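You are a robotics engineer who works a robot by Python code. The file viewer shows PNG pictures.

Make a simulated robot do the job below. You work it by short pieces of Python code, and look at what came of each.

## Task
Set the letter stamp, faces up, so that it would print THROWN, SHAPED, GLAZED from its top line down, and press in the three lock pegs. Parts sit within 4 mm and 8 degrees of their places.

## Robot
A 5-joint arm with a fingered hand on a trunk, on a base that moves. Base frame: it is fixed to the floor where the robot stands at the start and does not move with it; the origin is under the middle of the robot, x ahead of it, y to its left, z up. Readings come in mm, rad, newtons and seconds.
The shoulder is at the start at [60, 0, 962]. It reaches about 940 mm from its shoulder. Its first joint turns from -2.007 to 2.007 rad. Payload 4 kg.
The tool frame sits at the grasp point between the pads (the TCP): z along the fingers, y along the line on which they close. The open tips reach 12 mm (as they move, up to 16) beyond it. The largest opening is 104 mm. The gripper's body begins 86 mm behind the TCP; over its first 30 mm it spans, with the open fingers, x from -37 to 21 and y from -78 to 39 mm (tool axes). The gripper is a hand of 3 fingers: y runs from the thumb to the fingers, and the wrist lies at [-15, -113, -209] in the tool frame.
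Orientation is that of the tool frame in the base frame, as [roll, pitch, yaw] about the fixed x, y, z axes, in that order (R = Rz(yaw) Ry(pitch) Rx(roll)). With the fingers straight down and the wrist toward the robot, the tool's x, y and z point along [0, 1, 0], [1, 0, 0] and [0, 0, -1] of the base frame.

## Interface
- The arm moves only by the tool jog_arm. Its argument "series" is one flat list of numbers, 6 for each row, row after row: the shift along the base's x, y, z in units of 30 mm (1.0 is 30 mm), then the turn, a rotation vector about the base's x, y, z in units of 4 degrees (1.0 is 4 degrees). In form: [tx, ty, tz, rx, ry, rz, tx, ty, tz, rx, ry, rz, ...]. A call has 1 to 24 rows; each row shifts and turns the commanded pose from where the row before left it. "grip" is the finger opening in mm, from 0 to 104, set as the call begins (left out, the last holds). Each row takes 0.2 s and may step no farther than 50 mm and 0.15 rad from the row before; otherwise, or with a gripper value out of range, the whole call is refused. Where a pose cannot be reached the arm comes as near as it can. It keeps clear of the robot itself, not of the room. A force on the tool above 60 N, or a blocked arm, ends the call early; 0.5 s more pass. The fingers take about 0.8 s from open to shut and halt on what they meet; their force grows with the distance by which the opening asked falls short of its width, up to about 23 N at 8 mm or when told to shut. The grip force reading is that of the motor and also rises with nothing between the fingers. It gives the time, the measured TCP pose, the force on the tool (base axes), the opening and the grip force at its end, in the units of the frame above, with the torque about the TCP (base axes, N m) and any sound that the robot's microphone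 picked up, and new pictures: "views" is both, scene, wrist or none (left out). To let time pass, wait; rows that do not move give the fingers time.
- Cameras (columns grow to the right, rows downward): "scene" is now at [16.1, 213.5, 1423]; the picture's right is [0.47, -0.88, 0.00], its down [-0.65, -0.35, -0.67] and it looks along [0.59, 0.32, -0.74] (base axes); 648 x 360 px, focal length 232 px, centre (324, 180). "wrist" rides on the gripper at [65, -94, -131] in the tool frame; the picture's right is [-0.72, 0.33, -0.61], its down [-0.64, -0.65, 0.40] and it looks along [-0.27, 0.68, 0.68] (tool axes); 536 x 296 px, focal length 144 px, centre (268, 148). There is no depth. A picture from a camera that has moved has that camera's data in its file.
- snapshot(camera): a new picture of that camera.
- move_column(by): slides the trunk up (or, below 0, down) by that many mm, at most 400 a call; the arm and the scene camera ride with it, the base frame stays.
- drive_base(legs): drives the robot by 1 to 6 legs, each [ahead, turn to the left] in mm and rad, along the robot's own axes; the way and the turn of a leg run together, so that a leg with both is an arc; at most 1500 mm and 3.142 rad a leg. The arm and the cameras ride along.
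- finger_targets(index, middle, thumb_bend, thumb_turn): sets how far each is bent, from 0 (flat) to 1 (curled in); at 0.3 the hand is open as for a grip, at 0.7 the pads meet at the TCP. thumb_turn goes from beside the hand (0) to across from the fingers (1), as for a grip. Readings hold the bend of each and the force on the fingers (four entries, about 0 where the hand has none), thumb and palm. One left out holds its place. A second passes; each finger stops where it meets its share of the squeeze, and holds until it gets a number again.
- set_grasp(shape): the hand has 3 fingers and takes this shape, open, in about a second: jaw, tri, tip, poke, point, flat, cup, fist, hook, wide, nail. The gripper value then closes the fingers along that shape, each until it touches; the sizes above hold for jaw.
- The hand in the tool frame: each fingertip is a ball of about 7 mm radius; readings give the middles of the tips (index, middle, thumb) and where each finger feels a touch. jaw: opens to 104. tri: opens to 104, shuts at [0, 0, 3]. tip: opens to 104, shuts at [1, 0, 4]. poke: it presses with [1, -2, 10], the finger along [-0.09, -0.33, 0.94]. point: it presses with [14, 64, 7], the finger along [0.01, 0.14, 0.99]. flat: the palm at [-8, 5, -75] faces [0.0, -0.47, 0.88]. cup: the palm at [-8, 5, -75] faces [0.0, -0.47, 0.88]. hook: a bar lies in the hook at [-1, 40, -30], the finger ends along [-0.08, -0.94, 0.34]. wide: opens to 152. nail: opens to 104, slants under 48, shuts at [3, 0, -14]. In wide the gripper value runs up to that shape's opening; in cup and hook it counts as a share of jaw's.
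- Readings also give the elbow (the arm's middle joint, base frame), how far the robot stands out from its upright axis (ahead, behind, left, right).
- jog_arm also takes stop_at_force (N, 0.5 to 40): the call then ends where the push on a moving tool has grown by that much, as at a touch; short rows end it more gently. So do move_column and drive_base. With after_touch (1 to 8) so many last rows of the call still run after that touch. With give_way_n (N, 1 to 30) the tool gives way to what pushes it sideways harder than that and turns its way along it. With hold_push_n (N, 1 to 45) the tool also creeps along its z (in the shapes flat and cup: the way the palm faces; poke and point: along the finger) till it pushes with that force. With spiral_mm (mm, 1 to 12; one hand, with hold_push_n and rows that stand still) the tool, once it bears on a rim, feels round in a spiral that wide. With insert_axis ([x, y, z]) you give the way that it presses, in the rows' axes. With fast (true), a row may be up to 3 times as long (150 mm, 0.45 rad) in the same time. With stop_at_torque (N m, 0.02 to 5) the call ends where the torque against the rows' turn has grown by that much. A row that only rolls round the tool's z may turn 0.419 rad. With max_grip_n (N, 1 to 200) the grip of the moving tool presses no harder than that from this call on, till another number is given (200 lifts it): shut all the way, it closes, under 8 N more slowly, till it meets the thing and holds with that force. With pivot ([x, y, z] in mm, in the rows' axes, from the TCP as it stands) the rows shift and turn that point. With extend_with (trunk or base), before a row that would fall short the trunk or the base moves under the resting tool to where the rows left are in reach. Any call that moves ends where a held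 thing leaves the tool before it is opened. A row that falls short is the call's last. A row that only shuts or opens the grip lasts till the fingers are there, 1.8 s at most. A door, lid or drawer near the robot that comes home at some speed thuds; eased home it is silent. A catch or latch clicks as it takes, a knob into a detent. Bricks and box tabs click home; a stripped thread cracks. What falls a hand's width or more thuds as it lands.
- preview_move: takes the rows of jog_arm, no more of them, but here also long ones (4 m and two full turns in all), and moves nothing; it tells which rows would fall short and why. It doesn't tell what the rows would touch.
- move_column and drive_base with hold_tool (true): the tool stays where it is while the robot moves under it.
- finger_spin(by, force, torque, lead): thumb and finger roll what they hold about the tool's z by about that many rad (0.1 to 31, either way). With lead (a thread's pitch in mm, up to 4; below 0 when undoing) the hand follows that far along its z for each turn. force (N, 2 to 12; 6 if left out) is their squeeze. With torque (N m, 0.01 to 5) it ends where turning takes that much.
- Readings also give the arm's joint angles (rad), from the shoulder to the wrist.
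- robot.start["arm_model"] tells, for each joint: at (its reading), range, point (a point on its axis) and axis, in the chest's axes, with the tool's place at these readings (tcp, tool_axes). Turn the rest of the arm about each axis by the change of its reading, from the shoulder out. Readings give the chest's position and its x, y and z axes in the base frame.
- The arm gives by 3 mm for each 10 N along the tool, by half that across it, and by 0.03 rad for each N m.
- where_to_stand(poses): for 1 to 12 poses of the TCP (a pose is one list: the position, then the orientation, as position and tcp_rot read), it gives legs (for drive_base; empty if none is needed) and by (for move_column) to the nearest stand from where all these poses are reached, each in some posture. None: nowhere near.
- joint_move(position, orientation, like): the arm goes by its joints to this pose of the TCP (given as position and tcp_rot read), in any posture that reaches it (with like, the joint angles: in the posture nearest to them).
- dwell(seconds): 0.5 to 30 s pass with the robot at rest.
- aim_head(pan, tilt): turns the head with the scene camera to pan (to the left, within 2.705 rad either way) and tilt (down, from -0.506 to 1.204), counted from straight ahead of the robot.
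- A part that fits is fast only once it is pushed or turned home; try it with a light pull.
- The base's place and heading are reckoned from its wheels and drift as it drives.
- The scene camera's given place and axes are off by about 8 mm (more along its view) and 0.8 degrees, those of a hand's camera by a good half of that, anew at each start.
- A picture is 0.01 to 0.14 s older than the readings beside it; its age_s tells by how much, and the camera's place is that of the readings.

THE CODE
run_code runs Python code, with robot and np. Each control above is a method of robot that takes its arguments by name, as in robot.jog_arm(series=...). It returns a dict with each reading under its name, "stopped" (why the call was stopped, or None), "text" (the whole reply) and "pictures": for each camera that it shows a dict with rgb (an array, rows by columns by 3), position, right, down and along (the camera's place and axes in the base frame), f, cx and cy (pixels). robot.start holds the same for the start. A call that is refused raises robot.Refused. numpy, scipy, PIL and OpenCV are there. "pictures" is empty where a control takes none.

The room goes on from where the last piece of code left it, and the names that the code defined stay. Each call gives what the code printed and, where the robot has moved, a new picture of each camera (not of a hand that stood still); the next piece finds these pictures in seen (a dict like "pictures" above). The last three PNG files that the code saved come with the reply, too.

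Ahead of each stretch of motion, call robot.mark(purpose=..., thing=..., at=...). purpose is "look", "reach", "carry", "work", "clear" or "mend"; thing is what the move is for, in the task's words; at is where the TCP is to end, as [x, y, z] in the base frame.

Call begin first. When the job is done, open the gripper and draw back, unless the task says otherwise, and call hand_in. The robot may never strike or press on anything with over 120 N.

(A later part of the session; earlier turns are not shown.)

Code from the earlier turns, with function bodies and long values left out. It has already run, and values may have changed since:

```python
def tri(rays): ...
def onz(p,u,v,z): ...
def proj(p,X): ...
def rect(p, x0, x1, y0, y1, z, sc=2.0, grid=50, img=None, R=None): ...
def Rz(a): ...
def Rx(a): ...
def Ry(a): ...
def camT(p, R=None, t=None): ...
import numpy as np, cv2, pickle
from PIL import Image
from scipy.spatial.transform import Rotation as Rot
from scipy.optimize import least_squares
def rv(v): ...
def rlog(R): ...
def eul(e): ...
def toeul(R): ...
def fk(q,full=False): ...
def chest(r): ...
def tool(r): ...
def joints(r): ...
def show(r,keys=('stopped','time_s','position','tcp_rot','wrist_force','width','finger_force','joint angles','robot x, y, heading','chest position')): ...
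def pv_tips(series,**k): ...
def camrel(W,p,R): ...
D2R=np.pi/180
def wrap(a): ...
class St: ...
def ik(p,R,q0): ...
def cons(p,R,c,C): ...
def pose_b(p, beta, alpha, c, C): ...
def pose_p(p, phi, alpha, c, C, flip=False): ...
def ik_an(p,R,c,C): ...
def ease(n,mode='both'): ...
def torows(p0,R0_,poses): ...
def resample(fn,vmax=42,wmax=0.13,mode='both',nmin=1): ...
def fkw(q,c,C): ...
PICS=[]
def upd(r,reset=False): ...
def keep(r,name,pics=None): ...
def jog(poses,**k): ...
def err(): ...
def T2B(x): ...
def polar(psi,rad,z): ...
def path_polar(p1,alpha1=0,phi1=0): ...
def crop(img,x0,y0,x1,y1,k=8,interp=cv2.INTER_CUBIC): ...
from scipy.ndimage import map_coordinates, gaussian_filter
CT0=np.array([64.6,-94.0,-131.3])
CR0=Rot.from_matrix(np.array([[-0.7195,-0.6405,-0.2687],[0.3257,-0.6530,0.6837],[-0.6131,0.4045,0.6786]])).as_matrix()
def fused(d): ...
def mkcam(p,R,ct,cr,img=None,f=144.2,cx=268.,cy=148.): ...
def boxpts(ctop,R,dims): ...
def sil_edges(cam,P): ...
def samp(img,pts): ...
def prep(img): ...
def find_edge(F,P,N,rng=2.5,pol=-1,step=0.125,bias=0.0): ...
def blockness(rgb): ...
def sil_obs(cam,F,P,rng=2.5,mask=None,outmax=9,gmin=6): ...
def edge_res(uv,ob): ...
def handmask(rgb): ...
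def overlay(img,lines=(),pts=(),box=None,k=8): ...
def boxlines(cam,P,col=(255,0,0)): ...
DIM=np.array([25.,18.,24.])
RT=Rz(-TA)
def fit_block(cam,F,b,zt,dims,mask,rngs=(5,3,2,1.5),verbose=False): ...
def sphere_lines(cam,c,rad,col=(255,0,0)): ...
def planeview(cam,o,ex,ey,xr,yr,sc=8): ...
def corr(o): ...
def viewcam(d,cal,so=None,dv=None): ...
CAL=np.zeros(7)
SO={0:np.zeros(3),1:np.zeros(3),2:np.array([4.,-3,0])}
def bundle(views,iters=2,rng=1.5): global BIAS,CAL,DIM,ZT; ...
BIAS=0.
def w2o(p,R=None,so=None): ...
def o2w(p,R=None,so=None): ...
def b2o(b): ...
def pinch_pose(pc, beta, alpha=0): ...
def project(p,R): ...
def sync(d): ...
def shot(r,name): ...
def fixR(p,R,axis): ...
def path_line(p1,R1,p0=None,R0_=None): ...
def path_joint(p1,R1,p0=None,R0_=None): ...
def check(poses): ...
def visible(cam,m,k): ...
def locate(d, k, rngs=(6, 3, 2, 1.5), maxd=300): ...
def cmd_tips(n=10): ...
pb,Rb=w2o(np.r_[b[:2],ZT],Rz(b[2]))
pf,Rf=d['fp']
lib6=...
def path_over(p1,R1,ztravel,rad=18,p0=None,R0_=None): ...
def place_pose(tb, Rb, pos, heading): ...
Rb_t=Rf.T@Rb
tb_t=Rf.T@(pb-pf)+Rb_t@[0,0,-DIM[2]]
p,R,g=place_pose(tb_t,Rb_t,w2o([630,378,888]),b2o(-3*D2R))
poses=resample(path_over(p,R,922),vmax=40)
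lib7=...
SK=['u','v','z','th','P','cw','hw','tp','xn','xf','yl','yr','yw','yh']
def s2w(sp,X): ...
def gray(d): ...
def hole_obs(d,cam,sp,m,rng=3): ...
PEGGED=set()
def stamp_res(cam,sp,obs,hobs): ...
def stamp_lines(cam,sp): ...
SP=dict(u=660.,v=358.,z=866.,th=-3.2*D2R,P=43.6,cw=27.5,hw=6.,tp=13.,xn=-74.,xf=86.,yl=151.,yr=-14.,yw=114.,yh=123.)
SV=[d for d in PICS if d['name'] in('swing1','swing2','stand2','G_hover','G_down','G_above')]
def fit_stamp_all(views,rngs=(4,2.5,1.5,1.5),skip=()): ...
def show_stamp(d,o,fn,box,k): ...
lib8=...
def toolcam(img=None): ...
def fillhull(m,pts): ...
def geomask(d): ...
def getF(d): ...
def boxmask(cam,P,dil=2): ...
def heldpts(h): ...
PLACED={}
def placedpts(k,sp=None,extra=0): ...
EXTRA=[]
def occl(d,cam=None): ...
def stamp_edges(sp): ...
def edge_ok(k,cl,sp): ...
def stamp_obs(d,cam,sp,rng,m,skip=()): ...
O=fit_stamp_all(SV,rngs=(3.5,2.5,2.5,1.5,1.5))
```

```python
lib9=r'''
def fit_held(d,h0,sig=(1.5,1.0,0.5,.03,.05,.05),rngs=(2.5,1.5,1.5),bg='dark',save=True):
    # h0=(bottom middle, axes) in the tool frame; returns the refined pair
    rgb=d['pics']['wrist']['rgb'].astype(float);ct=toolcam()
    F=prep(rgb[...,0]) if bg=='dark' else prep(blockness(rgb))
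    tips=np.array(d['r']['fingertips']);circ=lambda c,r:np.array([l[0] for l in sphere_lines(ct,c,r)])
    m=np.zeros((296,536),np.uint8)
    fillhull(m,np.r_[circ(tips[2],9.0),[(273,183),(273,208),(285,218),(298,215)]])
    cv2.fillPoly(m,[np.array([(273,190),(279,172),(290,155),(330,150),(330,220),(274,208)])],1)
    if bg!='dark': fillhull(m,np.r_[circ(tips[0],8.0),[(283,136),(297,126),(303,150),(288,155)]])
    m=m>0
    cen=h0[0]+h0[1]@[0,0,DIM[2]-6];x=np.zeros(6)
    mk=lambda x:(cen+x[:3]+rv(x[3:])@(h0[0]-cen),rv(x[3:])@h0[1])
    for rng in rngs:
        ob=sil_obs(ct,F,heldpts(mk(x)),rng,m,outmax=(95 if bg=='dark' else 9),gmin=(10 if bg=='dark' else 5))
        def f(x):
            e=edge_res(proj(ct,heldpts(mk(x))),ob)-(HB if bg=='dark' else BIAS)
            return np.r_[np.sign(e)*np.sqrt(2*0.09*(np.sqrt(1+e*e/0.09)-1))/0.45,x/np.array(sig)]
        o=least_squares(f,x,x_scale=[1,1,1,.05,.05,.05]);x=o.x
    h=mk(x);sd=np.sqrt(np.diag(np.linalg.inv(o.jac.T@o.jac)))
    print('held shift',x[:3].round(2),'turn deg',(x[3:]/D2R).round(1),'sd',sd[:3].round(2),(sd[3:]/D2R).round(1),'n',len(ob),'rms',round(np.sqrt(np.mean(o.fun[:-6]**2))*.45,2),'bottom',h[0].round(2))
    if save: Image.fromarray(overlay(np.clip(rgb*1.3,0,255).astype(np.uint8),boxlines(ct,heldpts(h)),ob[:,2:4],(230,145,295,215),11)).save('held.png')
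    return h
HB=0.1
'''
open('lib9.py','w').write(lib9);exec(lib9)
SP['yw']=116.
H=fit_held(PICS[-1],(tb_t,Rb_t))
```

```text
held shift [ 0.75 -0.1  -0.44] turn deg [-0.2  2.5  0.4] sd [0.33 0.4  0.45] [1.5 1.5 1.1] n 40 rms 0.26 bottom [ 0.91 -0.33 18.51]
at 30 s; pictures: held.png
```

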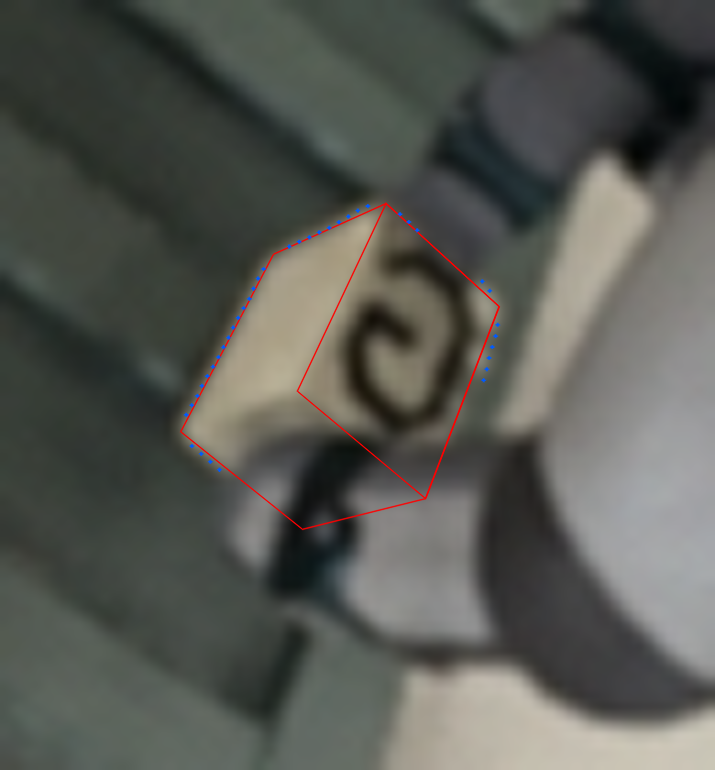

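```python
lib10=r'''
def fit_held(d,h0,sig=(1.0,.8,0.4,.025,.04,.05),rngs=(2.5,1.5,1.5),bg='dark',save=True,mask=None):
    rgb=d['pics']['wrist']['rgb'].astype(float);ct=toolcam()
    F=prep(rgb[...,0]) if bg=='dark' else prep(blockness(rgb))
    tips=np.array(d['r']['fingertips']);circ=lambda c,r:np.array([l[0] for l in sphere_lines(ct,c,r)])
    m=np.zeros((296,536),np.uint8)
    fillhull(m,np.r_[circ(tips[2],9.0),[(273,183),(273,208),(285,218),(298,215)]])
    cv2.fillPoly(m,[np.array([(273,190),(279,172),(290,155),(330,150),(330,220),(274,208)])],1)
    if bg!='dark': fillhull(m,np.r_[circ(tips[0],8.0),[(283,136),(297,126),(303,150),(288,155)]])
    m=m>0
    if mask is not None: m|=mask
    cen=h0[0]+h0[1]@[0,0,DIM[2]-6];x=np.zeros(7);b0=(HB if bg=='dark' else BIAS)
    mk=lambda x:(cen+x[:3]+rv(x[3:6])@(h0[0]-cen),rv(x[3:6])@h0[1])
    for rng in rngs:
        ob=sil_obs(ct,F,heldpts(mk(x)),rng,m,outmax=(95 if bg=='dark' else 9),gmin=(10 if bg=='dark' else 5))
        def f(x):
            e=edge_res(proj(ct,heldpts(mk(x))),ob)-b0-x[6]
            return np.r_[np.sign(e)*np.sqrt(2*0.09*(np.sqrt(1+e*e/0.09)-1))/0.45,x/np.r_[sig,.15]]
        o=least_squares(f,x,x_scale=[1,1,1,.05,.05,.05,.3]);x=o.x
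    h=mk(x);sd=np.sqrt(np.diag(np.linalg.inv(o.jac.T@o.jac)))
    print('held shift',x[:3].round(2),'turn deg',(x[3:6]/D2R).round(1),'bias',round(x[6]+b0,2),'sd',sd[:3].round(2),(sd[3:6]/D2R).round(1),'n',len(ob),'rms',round(np.sqrt(np.mean(o.fun[:-7]**2))*.45,2),'bottom',h[0].round(2))
    if save: Image.fromarray(overlay(np.clip(rgb*1.3,0,255).astype(np.uint8),boxlines(ct,heldpts(h)),ob[:,2:4],(230,145,295,215),11)).save('held.png')
    return h
HB=0.35
def toolw(d):
    p,R=d['fp'];dv=d['dv'];Rs,ts=corr(SO[d['stand']])
    return Rs@(RT@p+dv[:3])+ts,Rs@rv(dv[3:])@RT@R
def loc_stamp(d,rngs=(2.5,1.5,1.5),newstand=False,save=True):
    d['placed']=list(PLACED);d['extra']=list(EXTRA)
    so=SO[d['stand']].copy();dv=np.zeros(6)
    for rng in rngs:
        cam=viewcam(d,CAL,so,dv);m=occl(d,cam)
        ob=stamp_obs(d,cam,SP,rng,m);ho=hole_obs(d,cam,SP,m) if rng<2.6 else []
        so0=so.copy()
        def f(x):
            return np.r_[stamp_res(viewcam(d,CAL,x[:3],np.r_[0,0,x[3:6],0]),SP,ob,ho),(x[:3]-so0)*[.05,.05,30],x[3:6]/[.6,.0012,.0012]]
        o=least_squares(f,np.r_[so,dv[2:5]],x_scale=[1,1,.005,1,.002,.002]);so=o.x[:3];dv=np.r_[0,0,o.x[3:6],0]
    print('offset',so.round(4),'was',SO[d['stand']].round(4),'dz',dv[2].round(2),'rms',np.sqrt(np.mean(o.fun**2)).round(2),'edges',len(ob),'holes',len(ho))
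    SO[d['stand']]=so;d['dv']=dv;d['so']=so.copy();d['sobs']=(ob,ho)
    cam=viewcam(d,CAL,so,dv);St.off=St.p-w2o(toolw(d)[0])
    if save:
        L=stamp_lines(cam,SP)
        for k in PLACED: L+=boxlines(cam,placedpts(k),(0,200,0))
        if d.get('held') is not None: L+=boxlines(toolcam(),heldpts(d['held']),(0,120,255))
        Image.fromarray(overlay(np.clip(d['pics']['wrist']['rgb']*1.4,0,255).astype(np.uint8),L,[x for _,X,_,_ in ob for x in X]+[c for _,c in ho],(150,95,320,250),6)).save('stamp.png')
    return cam
def held_in_stamp(d,h):
    p,R=toolw(d);Rs=Rz(-SP['th']);x=Rs@(p+R@h[0]-[SP['u'],SP['v'],SP['z']]);M=Rs@R@h[1]
    return x,Rot.from_matrix(M).as_euler('xyz')/D2R
def slot_pose(h,x,y,z):
    return place_pose(h[0],h[1],w2o(s2w(SP,[x,y,z]))+St.off,b2o(SP['th']))
def forces(r): return (Rz(-b2o(SP['th']))@np.array(r.get('mean force',r['wrist_force']))).round(2)
'''
open('lib10.py','w').write(lib10);exec(lib10)
d=PICS[-1];H=fit_held(d,(tb_t,Rb_t));d['held']=H
loc_stamp(d);print(held_in_stamp(d,H))
p,R,g=slot_pose(H,-SP['P'],DIM[1]/2+3,SP['hw']+3);print(p,g/D2R)
poses=resample(path_line(p,R),vmax=8,mode='out');print(len(poses))
r=jog(poses,stop_at_force=3,views='wrist');err();show(r);print(r['touch'])
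d=shot(r,'G_pre');d['held']=H;loc_stamp(d);print(held_in_stamp(d,H))
```

```text
held shift [ 0.37  0.1  -0.04] turn deg [-0.2  1.3  0.6] bias 0.46 sd [0.28 0.33 0.37] [1.3 1.3 1.1] n 38 rms 0.14 bottom [ 0.21 -0.13 18.92]
offset [ 4.9717 -3.6947 -0.0069] was [ 4.4093 -3.5275 -0.0089] dz 0.34 rms 0.26 edges 12 holes 3
(array([-28.48394115,  21.02150957,  21.51609672]), array([ 4.70742393, -0.36951666, -0.4615271 ]))
[429.40918433 572.13884189 895.22201368] 3.8702948381902
4
read-cmd [ 1.4 -0.7  1.9] [-0.0006 -0.0045  0.0011] fk-cmd [0.1 1.  1.8] [ 0.002  -0.0042  0.0009]
{'stopped': None, 'time_s': 31.2, 'position': [430.8, 571.4, 897.1], 'tcp_rot': [-3.139, -0.028, 1.904], 'wrist_force': [0.1, -0.1, -0.2], 'width': 19.4, 'finger_force': 8.2, 'joint angles': [-1.59, 0.41, 0.0, 1.707, 0.0, 0.38, 0.051], 'robot x, y, heading': [-148.9, 392.4, -1.214], 'chest position': [-149.0, 392.4, 961.9]}
[[0.9, 10.5, 3.8], None, [1.4, -15.3, 3.7]]
offset [ 4.0696 -3.8191 -0.0073] was [ 4.9717 -3.6947 -0.0069] dz 0.45 rms 0.24 edges 10 holes 3
(array([-43.26799021,  12.3483629 ,  12.08077927]), array([ 3.80376658, -0.23706852,  0.07668919]))
at 31 s; pictures: scene, wrist, held.png, stamp.png
```

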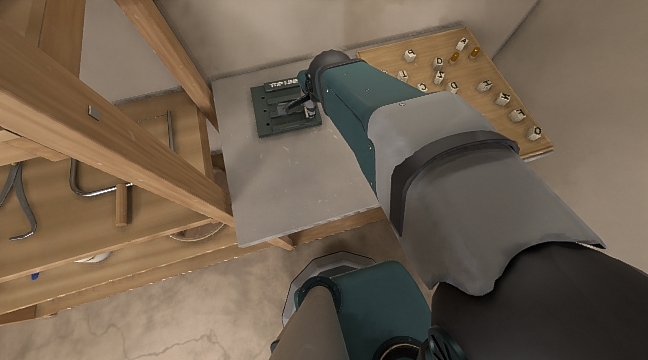

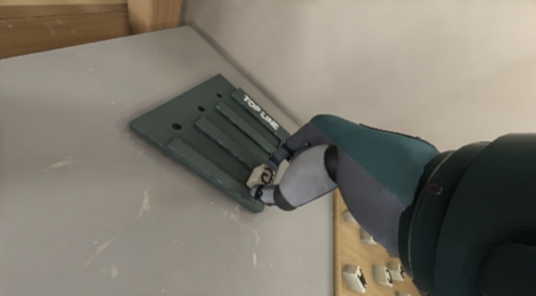

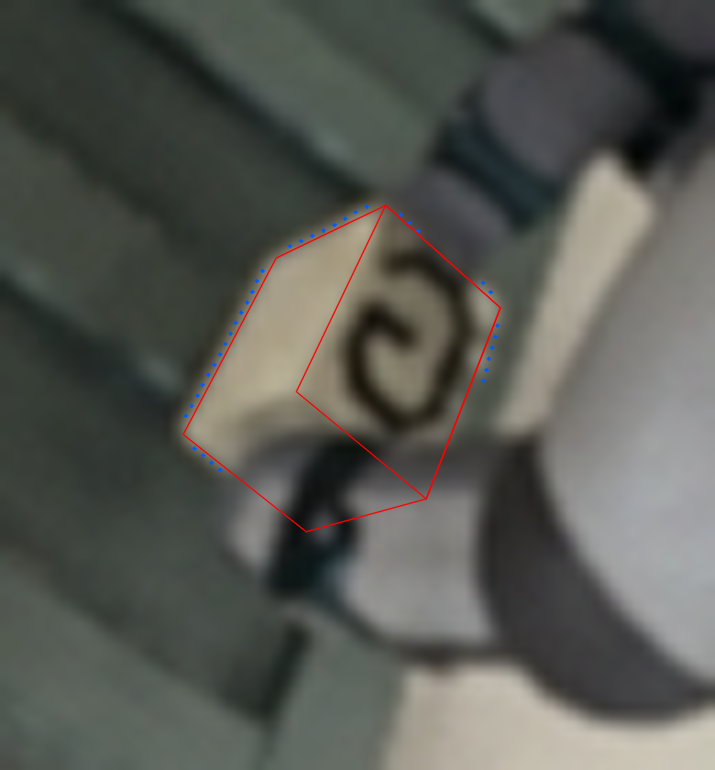

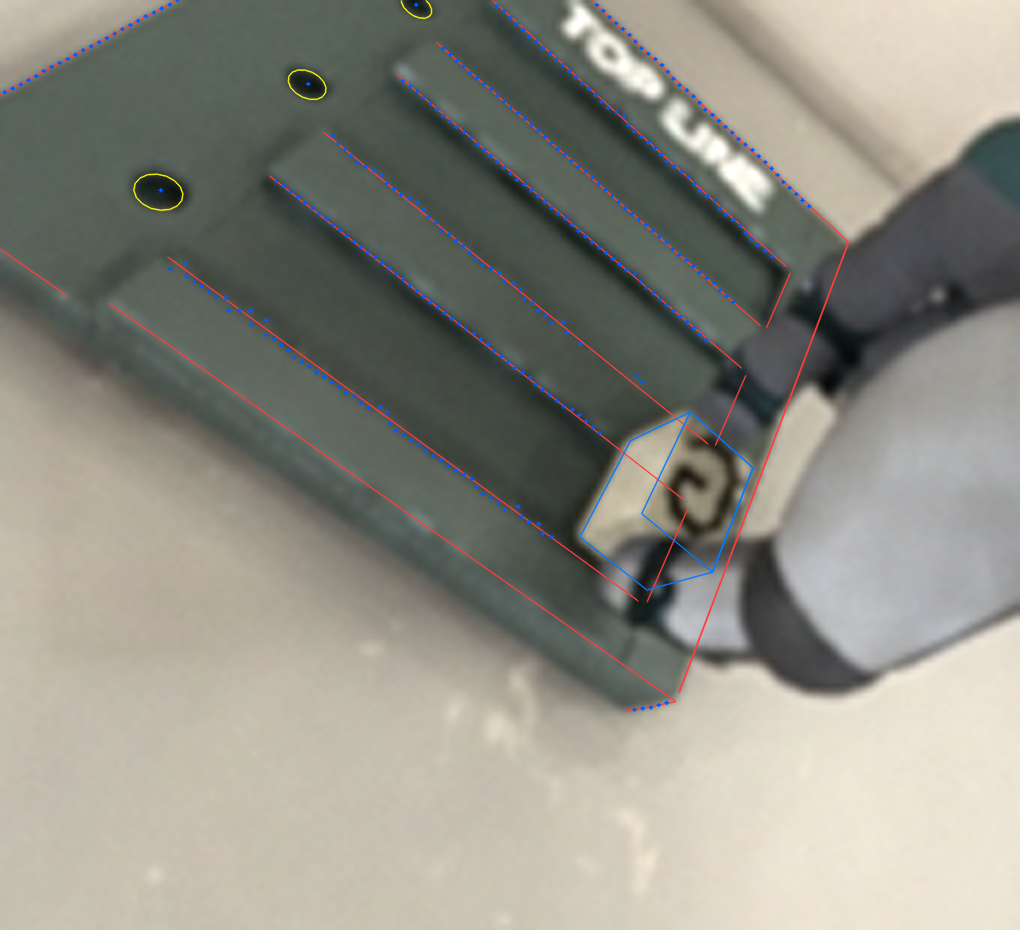

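```python
def go(p,R,vmax=4,mode='none',**k):
    return jog(resample(path_line(p,R),vmax=vmax,mode=mode),**k)
p,R,g=slot_pose(H,-SP['P'],DIM[1]/2+2.5,-1.0)
r=go(p,R,vmax=3.5,stop_at_force=2.5,views='wrist');show(r);print(r['touch'],forces(r))
d=shot(r,'G_in');d['held']=H;loc_stamp(d);print(held_in_stamp(d,H))
H2=fit_held(d,H)
```

```text
!! stopped in row 4: the force on the tool changed by as much as was asked; the commanded pose now lies on the row's line, as far along as the tool got ["stopped in row 4: the force on the tool changed by as much as was asked; the commanded pose now lies on the row's line, as far along as the tool got"]
{'stopped': "stopped in row 4: the force on the tool changed by as much as was asked; the commanded pose now lies on the row's line, as far along as the tool got", 'time_s': 32.5, 'position': [430.4, 573.1, 889.4], 'tcp_rot': [-3.137, -0.028, 1.904], 'wrist_force': [1.1, -0.2, 0.6], 'width': 19.9, 'finger_force': 7.9, 'joint angles': [-1.59, 0.419, 0.0, 1.716, 0.0, 0.367, 0.051], 'robot x, y, heading': [-148.9, 392.4, -1.214], 'chest position': [-148.8, 392.4, 961.9]}
[[1.5, 11.1, 4.1], None, [1.4, -15.1, 3.5]] [ 0.98 -0.54  0.6 ]
offset [ 4.0433 -3.7787 -0.0076] was [ 4.0696 -3.8191 -0.0073] dz 0.69 rms 0.24 edges 10 holes 3
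(array([-44.02410995,  12.91464344,   4.90652754]), array([ 3.82945279, -0.08782022,  0.04329172]))
held shift [ 0.15  0.96 -0.17] turn deg [-0.2 -1.   0.4] bias 0.39 sd [0.26 0.36 0.37] [1.3 1.3 1.1] n 39 rms 0.12 bottom [ 0.1   0.89 18.76]
at 33 s; pictures: scene, wrist, stamp.png, held.png
```

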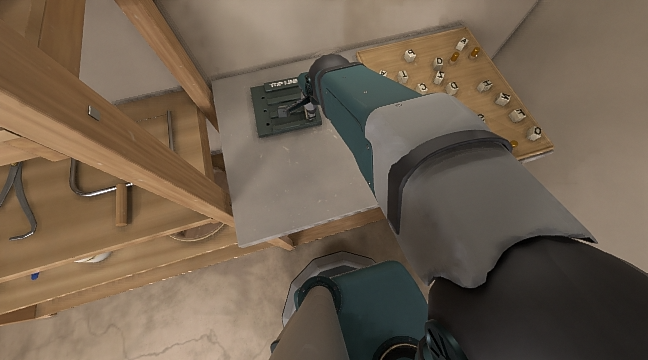

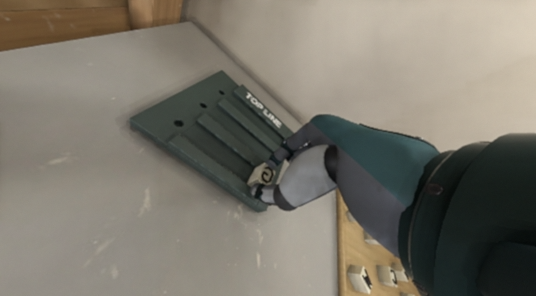

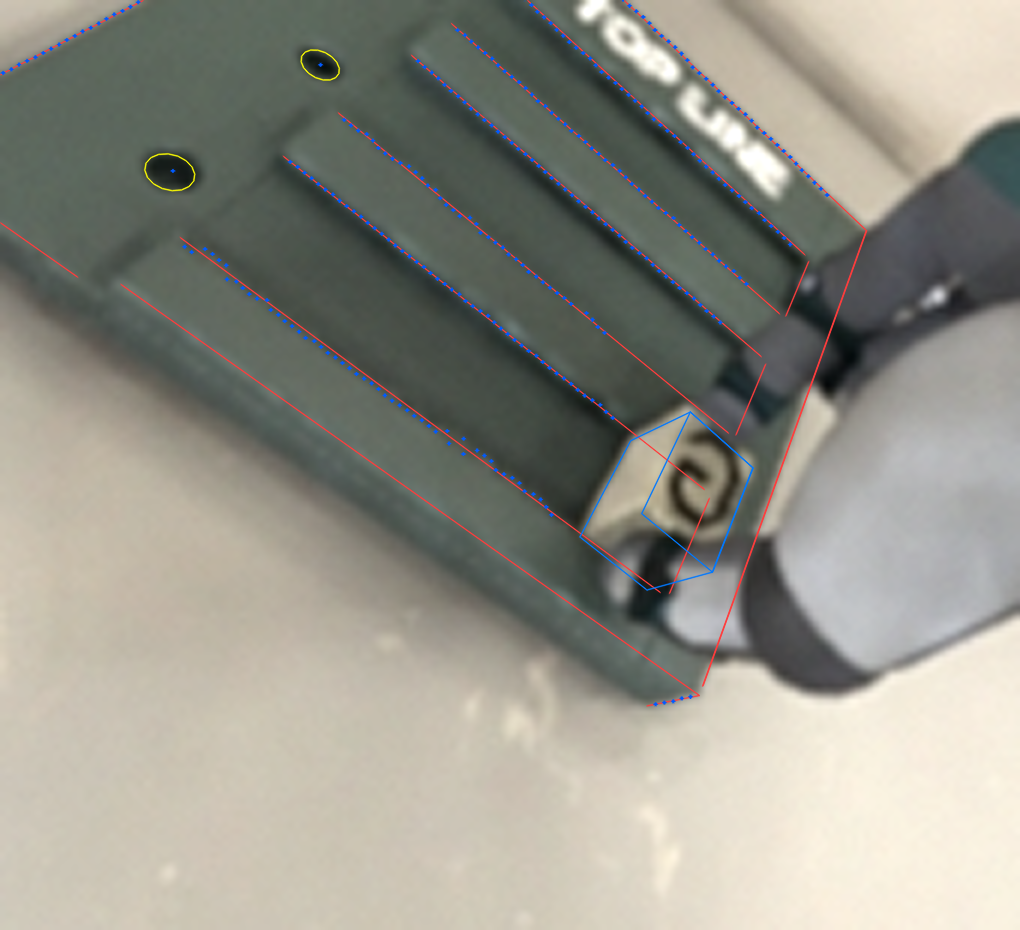

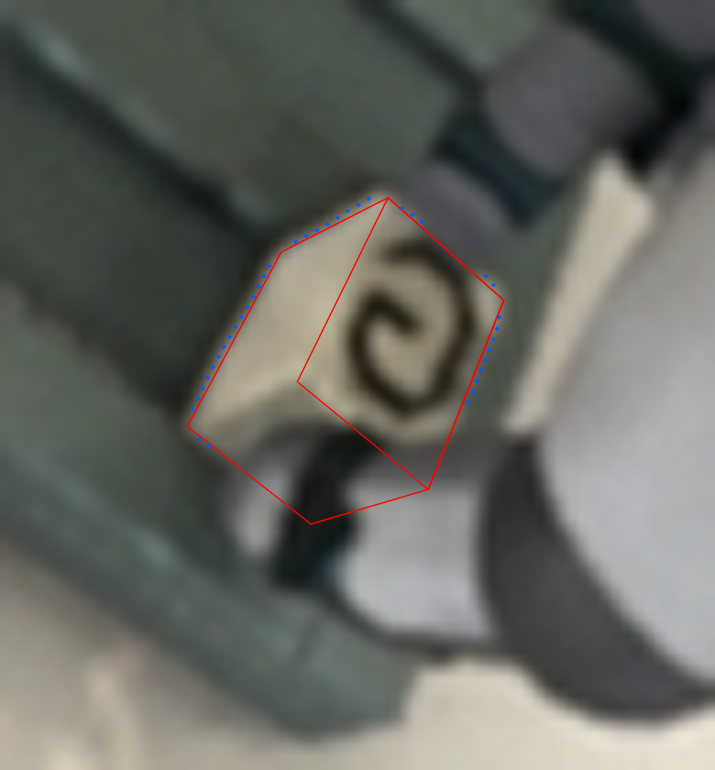

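```python
p,R,g=slot_pose(H,-SP['P']+1.2,DIM[1]/2+2.5,-1.5)
print((p-St.p).round(2))
pm=np.r_[p[:2],St.p[2]-1.0]
r=jog([(pm,fixR(pm,R,np.array([0,0,1.])))]+resample(path_line(p,R,pm,R),vmax=2.0,mode='none'),stop_at_force=3,views='wrist');show(r);print(r['touch'],forces(r))
d=shot(r,'G_in2');d['held']=H;loc_stamp(d);print(held_in_stamp(d,H))
H2=fit_held(d,H)
```

```text
[ 1.67 -0.49 -6.41]
!! stopped in row 4: the force on the tool changed by as much as was asked; the commanded pose now lies on the row's line, as far along as the tool got ["stopped in row 4: the force on the tool changed by as much as was asked; the commanded pose now lies on the row's line, as far along as the tool got"]
{'stopped': "stopped in row 4: the force on the tool changed by as much as was asked; the commanded pose now lies on the row's line, as far along as the tool got", 'time_s': 33.9, 'position': [432.5, 572.4, 886.1], 'tcp_rot': [-3.137, -0.028, 1.904], 'wrist_force': [0.1, 0.5, 1.5], 'width': 20.2, 'finger_force': 7.8, 'joint angles': [-1.588, 0.429, 0.0, 1.709, 0.0, 0.361, 0.049], 'robot x, y, heading': [-148.9, 392.4, -1.214], 'chest position': [-149.1, 392.4, 961.9]}
[[0.1, 13.7, 5.4], None, [1.5, -13.7, 2.4]] [0.26 0.44 1.5 ]
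offset [ 3.704  -3.7765 -0.0081] was [ 4.0433 -3.7787 -0.0076] dz 0.53 rms 0.23 edges 10 holes 3
(array([-41.736898  ,  11.6745012 ,   1.88148572]), array([ 3.80037768, -0.14655915, -0.01515349]))
held shift [ 0.14  0.58 -0.09] turn deg [-0.2 -0.3  0.4] bias 0.38 sd [0.29 0.37 0.37] [1.3 1.4 1.1] n 36 rms 0.19 bottom [ 0.26  0.49 18.83]
at 34 s; pictures: scene, wrist, stamp.png, held.png
```

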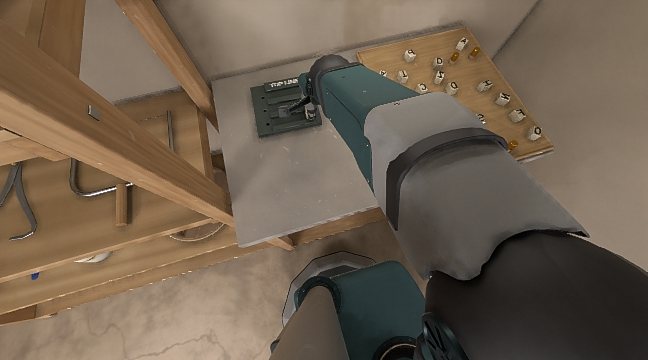

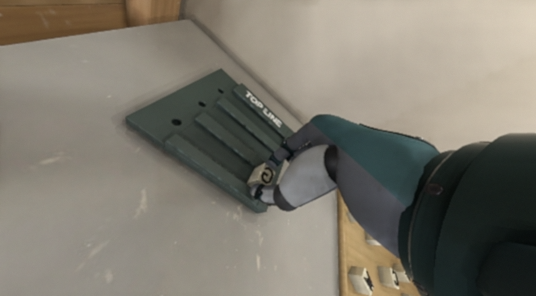

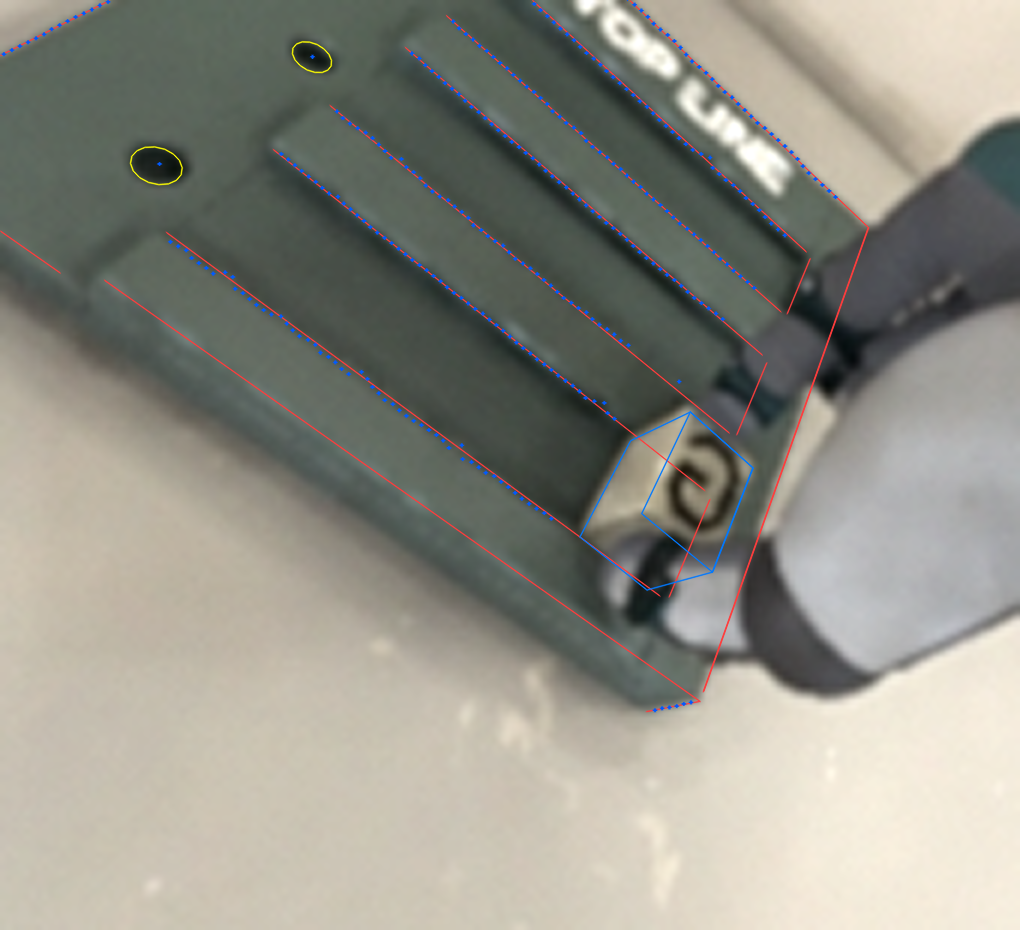

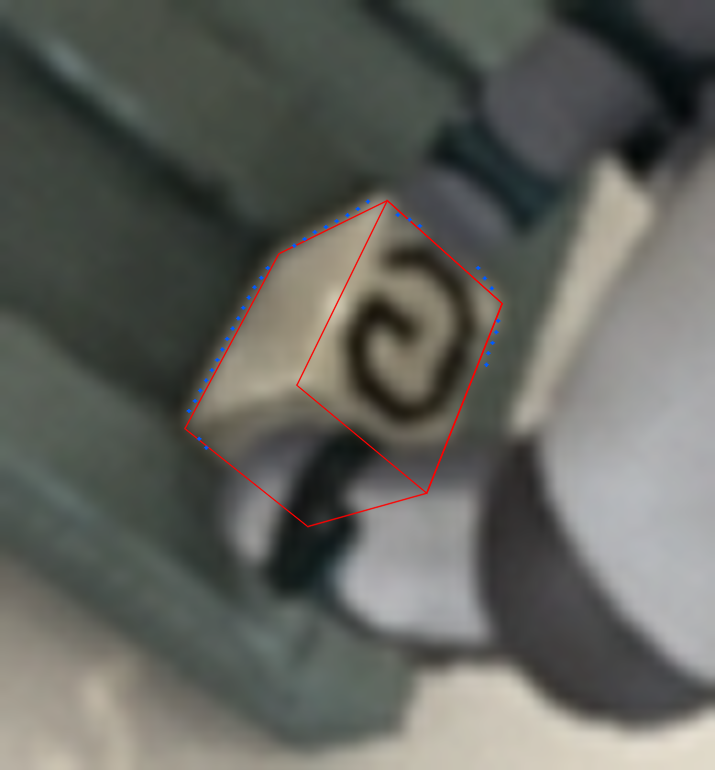

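```python
for d in PICS[-5:]:
    r_=d['r'];print(d['name'],r_['finger forces'],r_['fingertips'][0],r_['fingertips'][2],r_['touch'],r_['bend'],r_['wrist_force'],r_['moment'],r_['width'])
def avgshot(cam='wrist',n=6):
    ims=[robot.snapshot(camera=cam)['pictures'][cam]['rgb'].astype(float) for i in range(n)]
    return np.mean(ims,0)
A=avgshot()
g=np.clip((A/255)**0.6*300,0,255).astype(np.uint8)
Image.fromarray(crop(g,215,140,295,220,13)).save('a.png')
d=PICS[-1];cam=viewcam(d,CAL,SO[St.stand],d['dv']);cam['rgb']=g
Rs=Rz(-SP['th']);cs=camT(cam,Rs,-Rs@np.array([SP['u'],SP['v'],SP['z']]));print(cs['position'])
Image.fromarray(rect(cs,-80,30,-25,135,7.4,8,grid=10)).save('b.png')
```

```text
G_grip [8.2, 0.0, 0.0, 0.0, 8.2, 0.0] [1.1, 16.7, 3.5] [0.4, -19.9, 2.2] [[0.5, 10.9, 4.1], None, [0.0, -15.0, 2.0]] [0.62, 0.97, 0.61, 1.0] [-0.8, -0.5, 0.1] [0.02, -0.02, 0.0] 19.0
G_above [8.2, 0.0, 0.0, 0.1, 8.1, 0.0] [1.1, 16.7, 3.5] [0.6, -20.0, 2.7] [[0.4, 11.9, 3.7], None, [1.0, -14.8, 4.0]] [0.62, 1.0, 0.61, 1.0] [0.0, 0.9, 0.4] [0.0, 0.01, 0.0] 19.4
G_pre [8.1, 0.0, 0.0, 0.1, 8.1, 0.0] [1.1, 16.7, 3.5] [0.6, -20.0, 2.7] [[0.9, 10.5, 3.8], None, [1.4, -15.3, 3.7]] [0.62, 1.0, 0.61, 1.0] [0.1, -0.1, -0.2] [-0.02, -0.01, -0.05] 19.4
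G_in [8.5, 0.1, 0.1, 0.0, 7.9, 0.0] [0.1, 17.7, 4.6] [1.3, -18.6, 3.0] [[1.5, 11.1, 4.1], None, [1.4, -15.1, 3.5]] [0.61, 1.0, 0.61, 1.0] [1.1, -0.2, 0.6] [0.0, 0.01, -0.04] 19.9
G_in2 [9.7, 0.0, 0.0, 0.0, 8.5, 0.0] [0.3, 16.3, 4.0] [1.2, -19.8, 3.6] [[0.1, 13.7, 5.4], None, [1.5, -13.7, 2.4]] [0.62, 1.0, 0.6, 1.0] [0.1, 0.5, 1.5] [0.0, -0.02, 0.01] 20.2
[-135.34058826   72.70456242  156.06629238]
at 34 s; pictures: a.png, b.png
```

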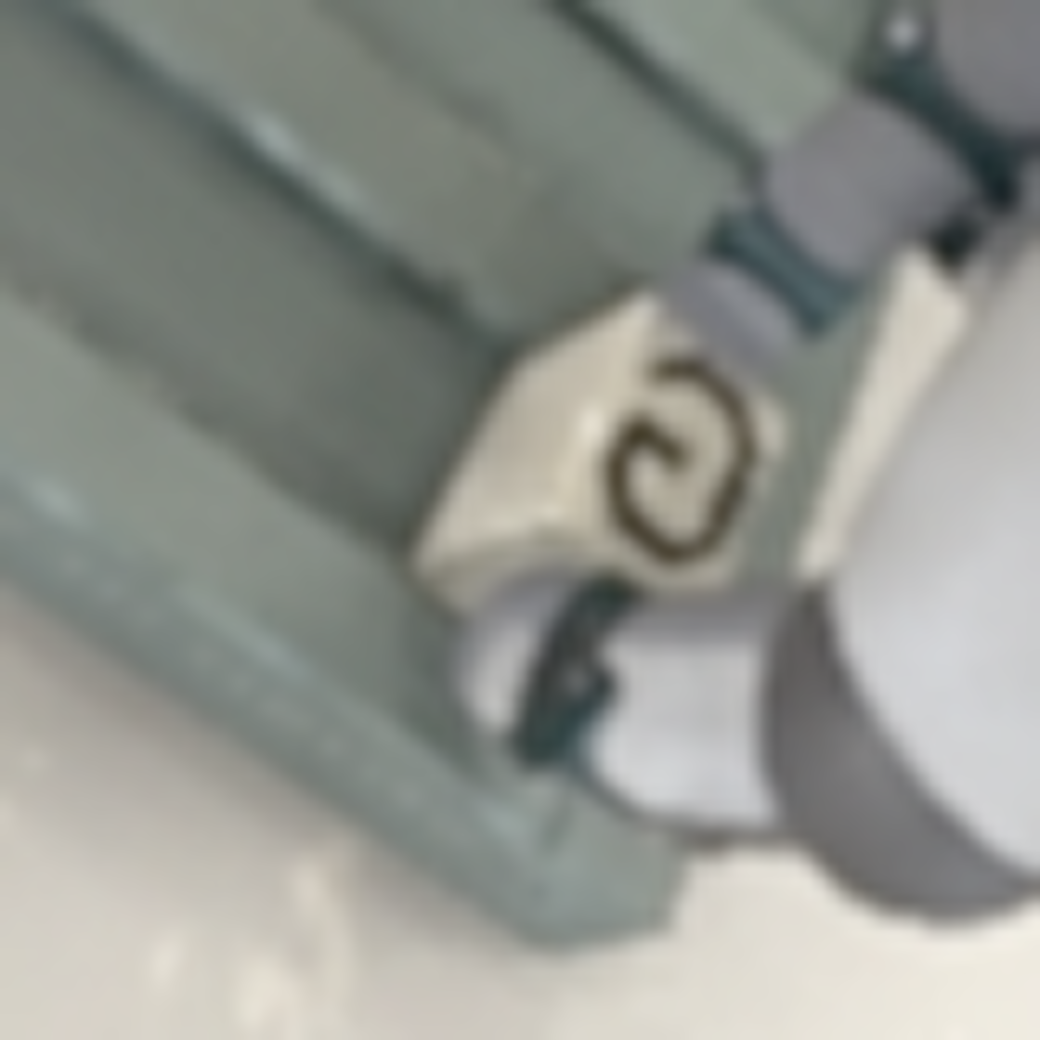

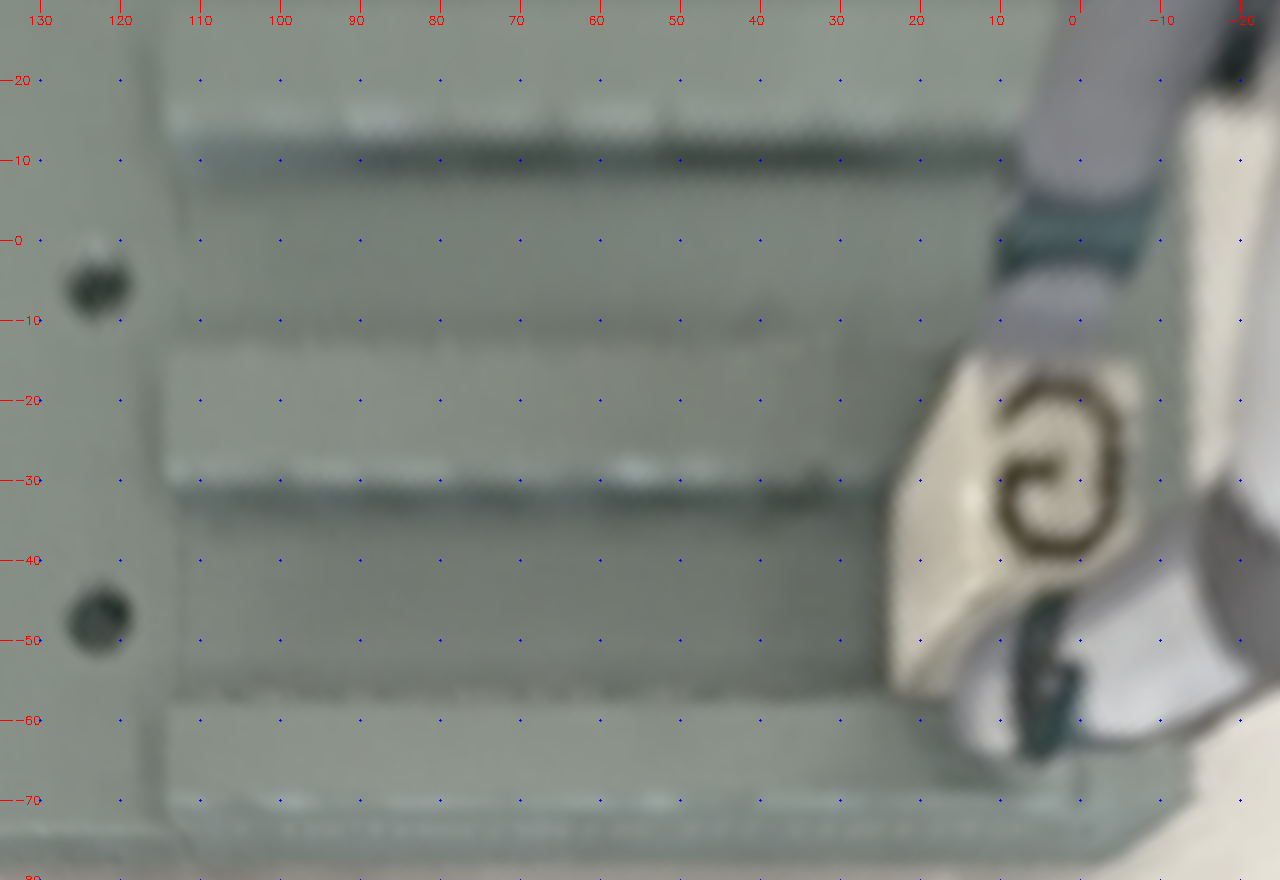

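```python
def sdir(v): return Rz(b2o(SP['th']))@np.array(v,float)
def shift(vs,**k):
    # steps in the stamp's axes; the lean follows so that the joints can take each pose
    p=St.p.copy();R=St.R.copy();poses=[]
    for v in vs:
        p=p+sdir(v);R=fixR(p,R,sdir([1,0,0]));poses.append((p.copy(),R))
    return jog(poses,**k)
r=shift([(-.3,-.8,.8),(0,-1.2,0),(0,-1.2,0),(0,-1.2,0)],stop_at_force=2,views='wrist');show(r);print(r['touch'],r['finger forces'],forces(r))
d=shot(r,'G_slid');d['held']=H;loc_stamp(d);print(held_in_stamp(d,H))
H2=fit_held(d,H)
```

```text
!! stopped in row 4: the force on the tool changed by as much as was asked; the commanded pose now lies on the row's line, as far along as the tool got ["stopped in row 4: the force on the tool changed by as much as was asked; the commanded pose now lies on the row's line, as far along as the tool got"]
{'stopped': "stopped in row 4: the force on the tool changed by as much as was asked; the commanded pose now lies on the row's line, as far along as the tool got", 'time_s': 35.4, 'position': [433.1, 569.9, 887.8], 'tcp_rot': [-3.136, -0.027, 1.902], 'wrist_force': [0.2, 0.4, 0.2], 'width': 19.1, 'finger_force': 8.4, 'joint angles': [-1.585, 0.424, 0.0, 1.712, 0.0, 0.363, 0.045], 'robot x, y, heading': [-148.9, 392.4, -1.214], 'chest position': [-148.9, 392.4, 961.9]}
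[[0.9, 11.0, 3.7], None, [1.1, -13.9, 2.8]] [7.9, 0.0, 0.0, 0.1, 7.5, 0.0] [0.32 0.31 0.2 ]
offset [ 4.0589 -4.0378 -0.0073] was [ 3.704  -3.7765 -0.0081] dz -0.14 rms 0.22 edges 10 holes 3
(array([-42.31251316,   9.04699294,   2.71453049]), array([ 3.68406386, -0.12438661, -0.00707228]))
held shift [ 0.1   0.37 -0.02] turn deg [-0.1  0.3 -0.4] bias 0.32 sd [0.29 0.37 0.37] [1.3 1.4 1.1] n 34 rms 0.17 bottom [ 0.39  0.26 18.9 ]
at 35 s; pictures: scene, wrist, stamp.png, held.png
```

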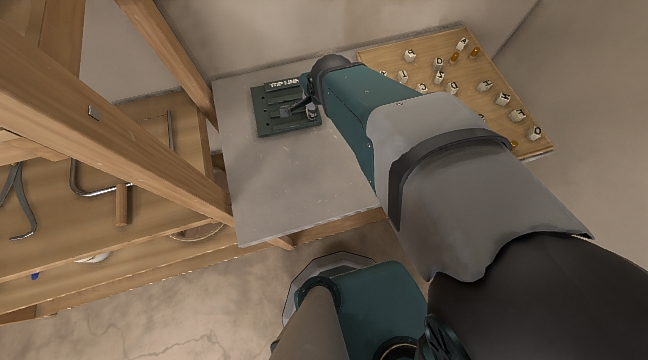

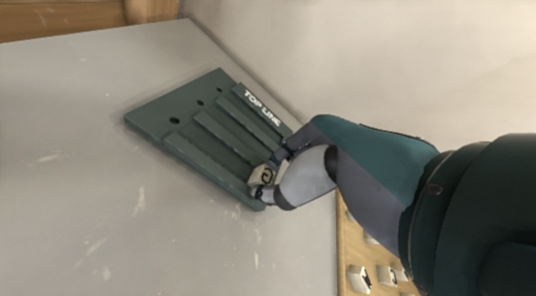

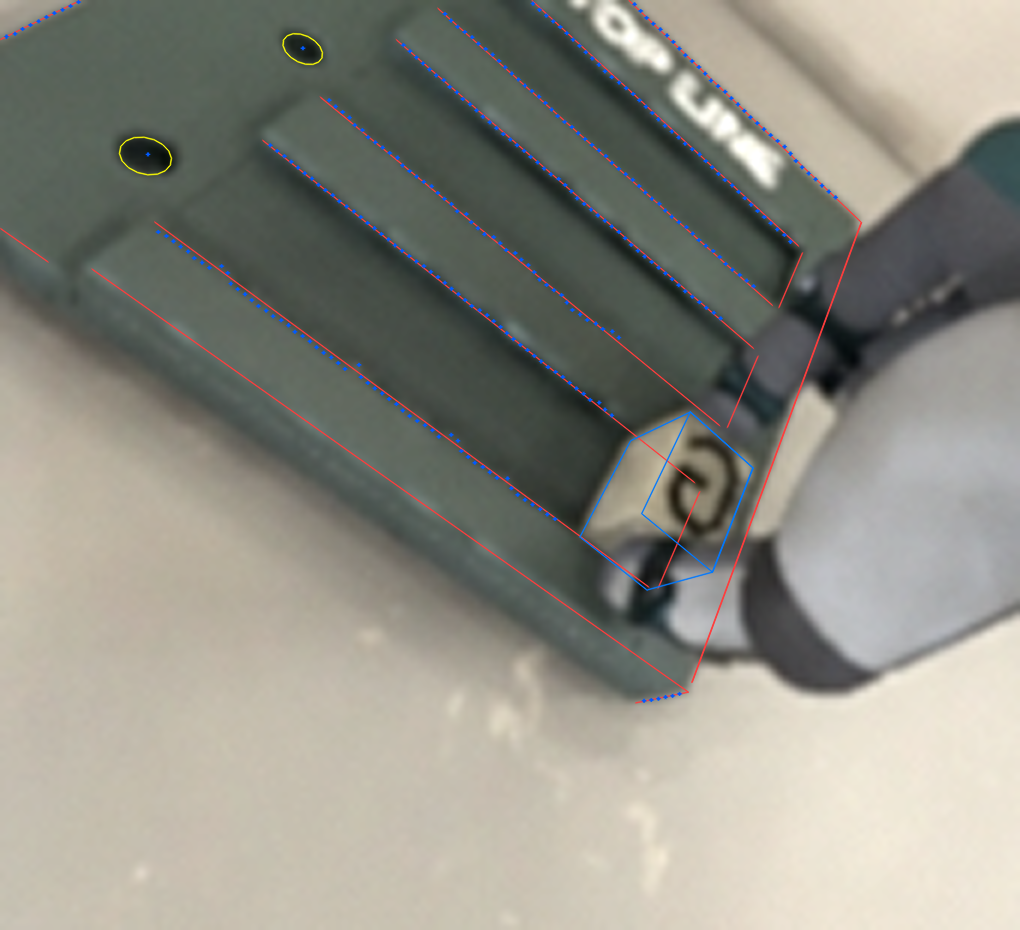

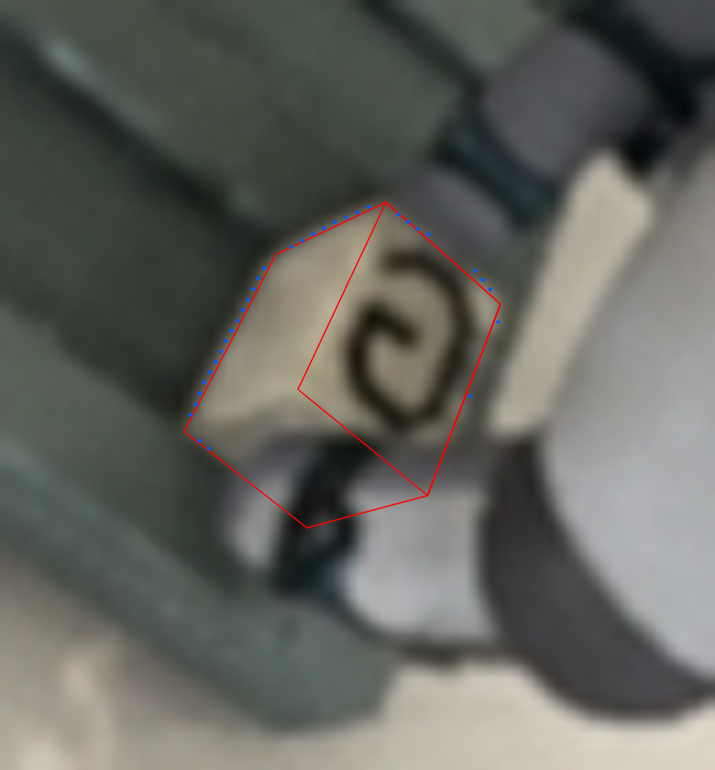

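```python
robot.mark(purpose='clear',thing='letter G',at=(St.p+[0,0,35]).round().tolist())
r=robot.jog_arm(series=[0]*6,grip=32,views='wrist');upd(r);show(r);print(r['fingertips'],r.get('touch'),r['finger forces'])
d=shot(r,'G_rel');PLACED['G']=np.array([-SP['P'],DIM[1]/2,0]);loc_stamp(d)
A=avgshot();g=np.clip((A/255)**0.6*300,0,255).astype(np.uint8)
cam=viewcam(d,CAL,SO[St.stand],d['dv'])
Image.fromarray(overlay(g,boxlines(cam,placedpts('G'),(0,200,0))+boxlines(toolcam(),heldpts(H2),(0,100,255)),[],(215,140,295,220),13)).save('a.png')
```

```text
{'stopped': None, 'time_s': 36.7, 'position': [432.5, 569.4, 887.0], 'tcp_rot': [-3.136, -0.027, 1.902], 'wrist_force': [-0.1, -0.3, -0.1], 'width': 34.4, 'finger_force': 0.1, 'joint angles': [-1.585, 0.424, 0.0, 1.716, 0.0, 0.361, 0.047], 'robot x, y, heading': [-148.9, 392.4, -1.214], 'chest position': [-149.0, 392.4, 961.9]}
[[-0.5, 23.9, 3.9], [-8.5, -3.7, -48.8], [-0.2, -24.7, 2.8]] None [0.1, 0.0, 0.1, 0.1, 0.1, 0.0]
offset [ 3.9941 -3.9337 -0.0062] was [ 4.0589 -4.0378 -0.0073] dz 1.02 rms 0.25 edges 11 holes 3
at 37 s; pictures: scene, wrist, stamp.png, a.png
```

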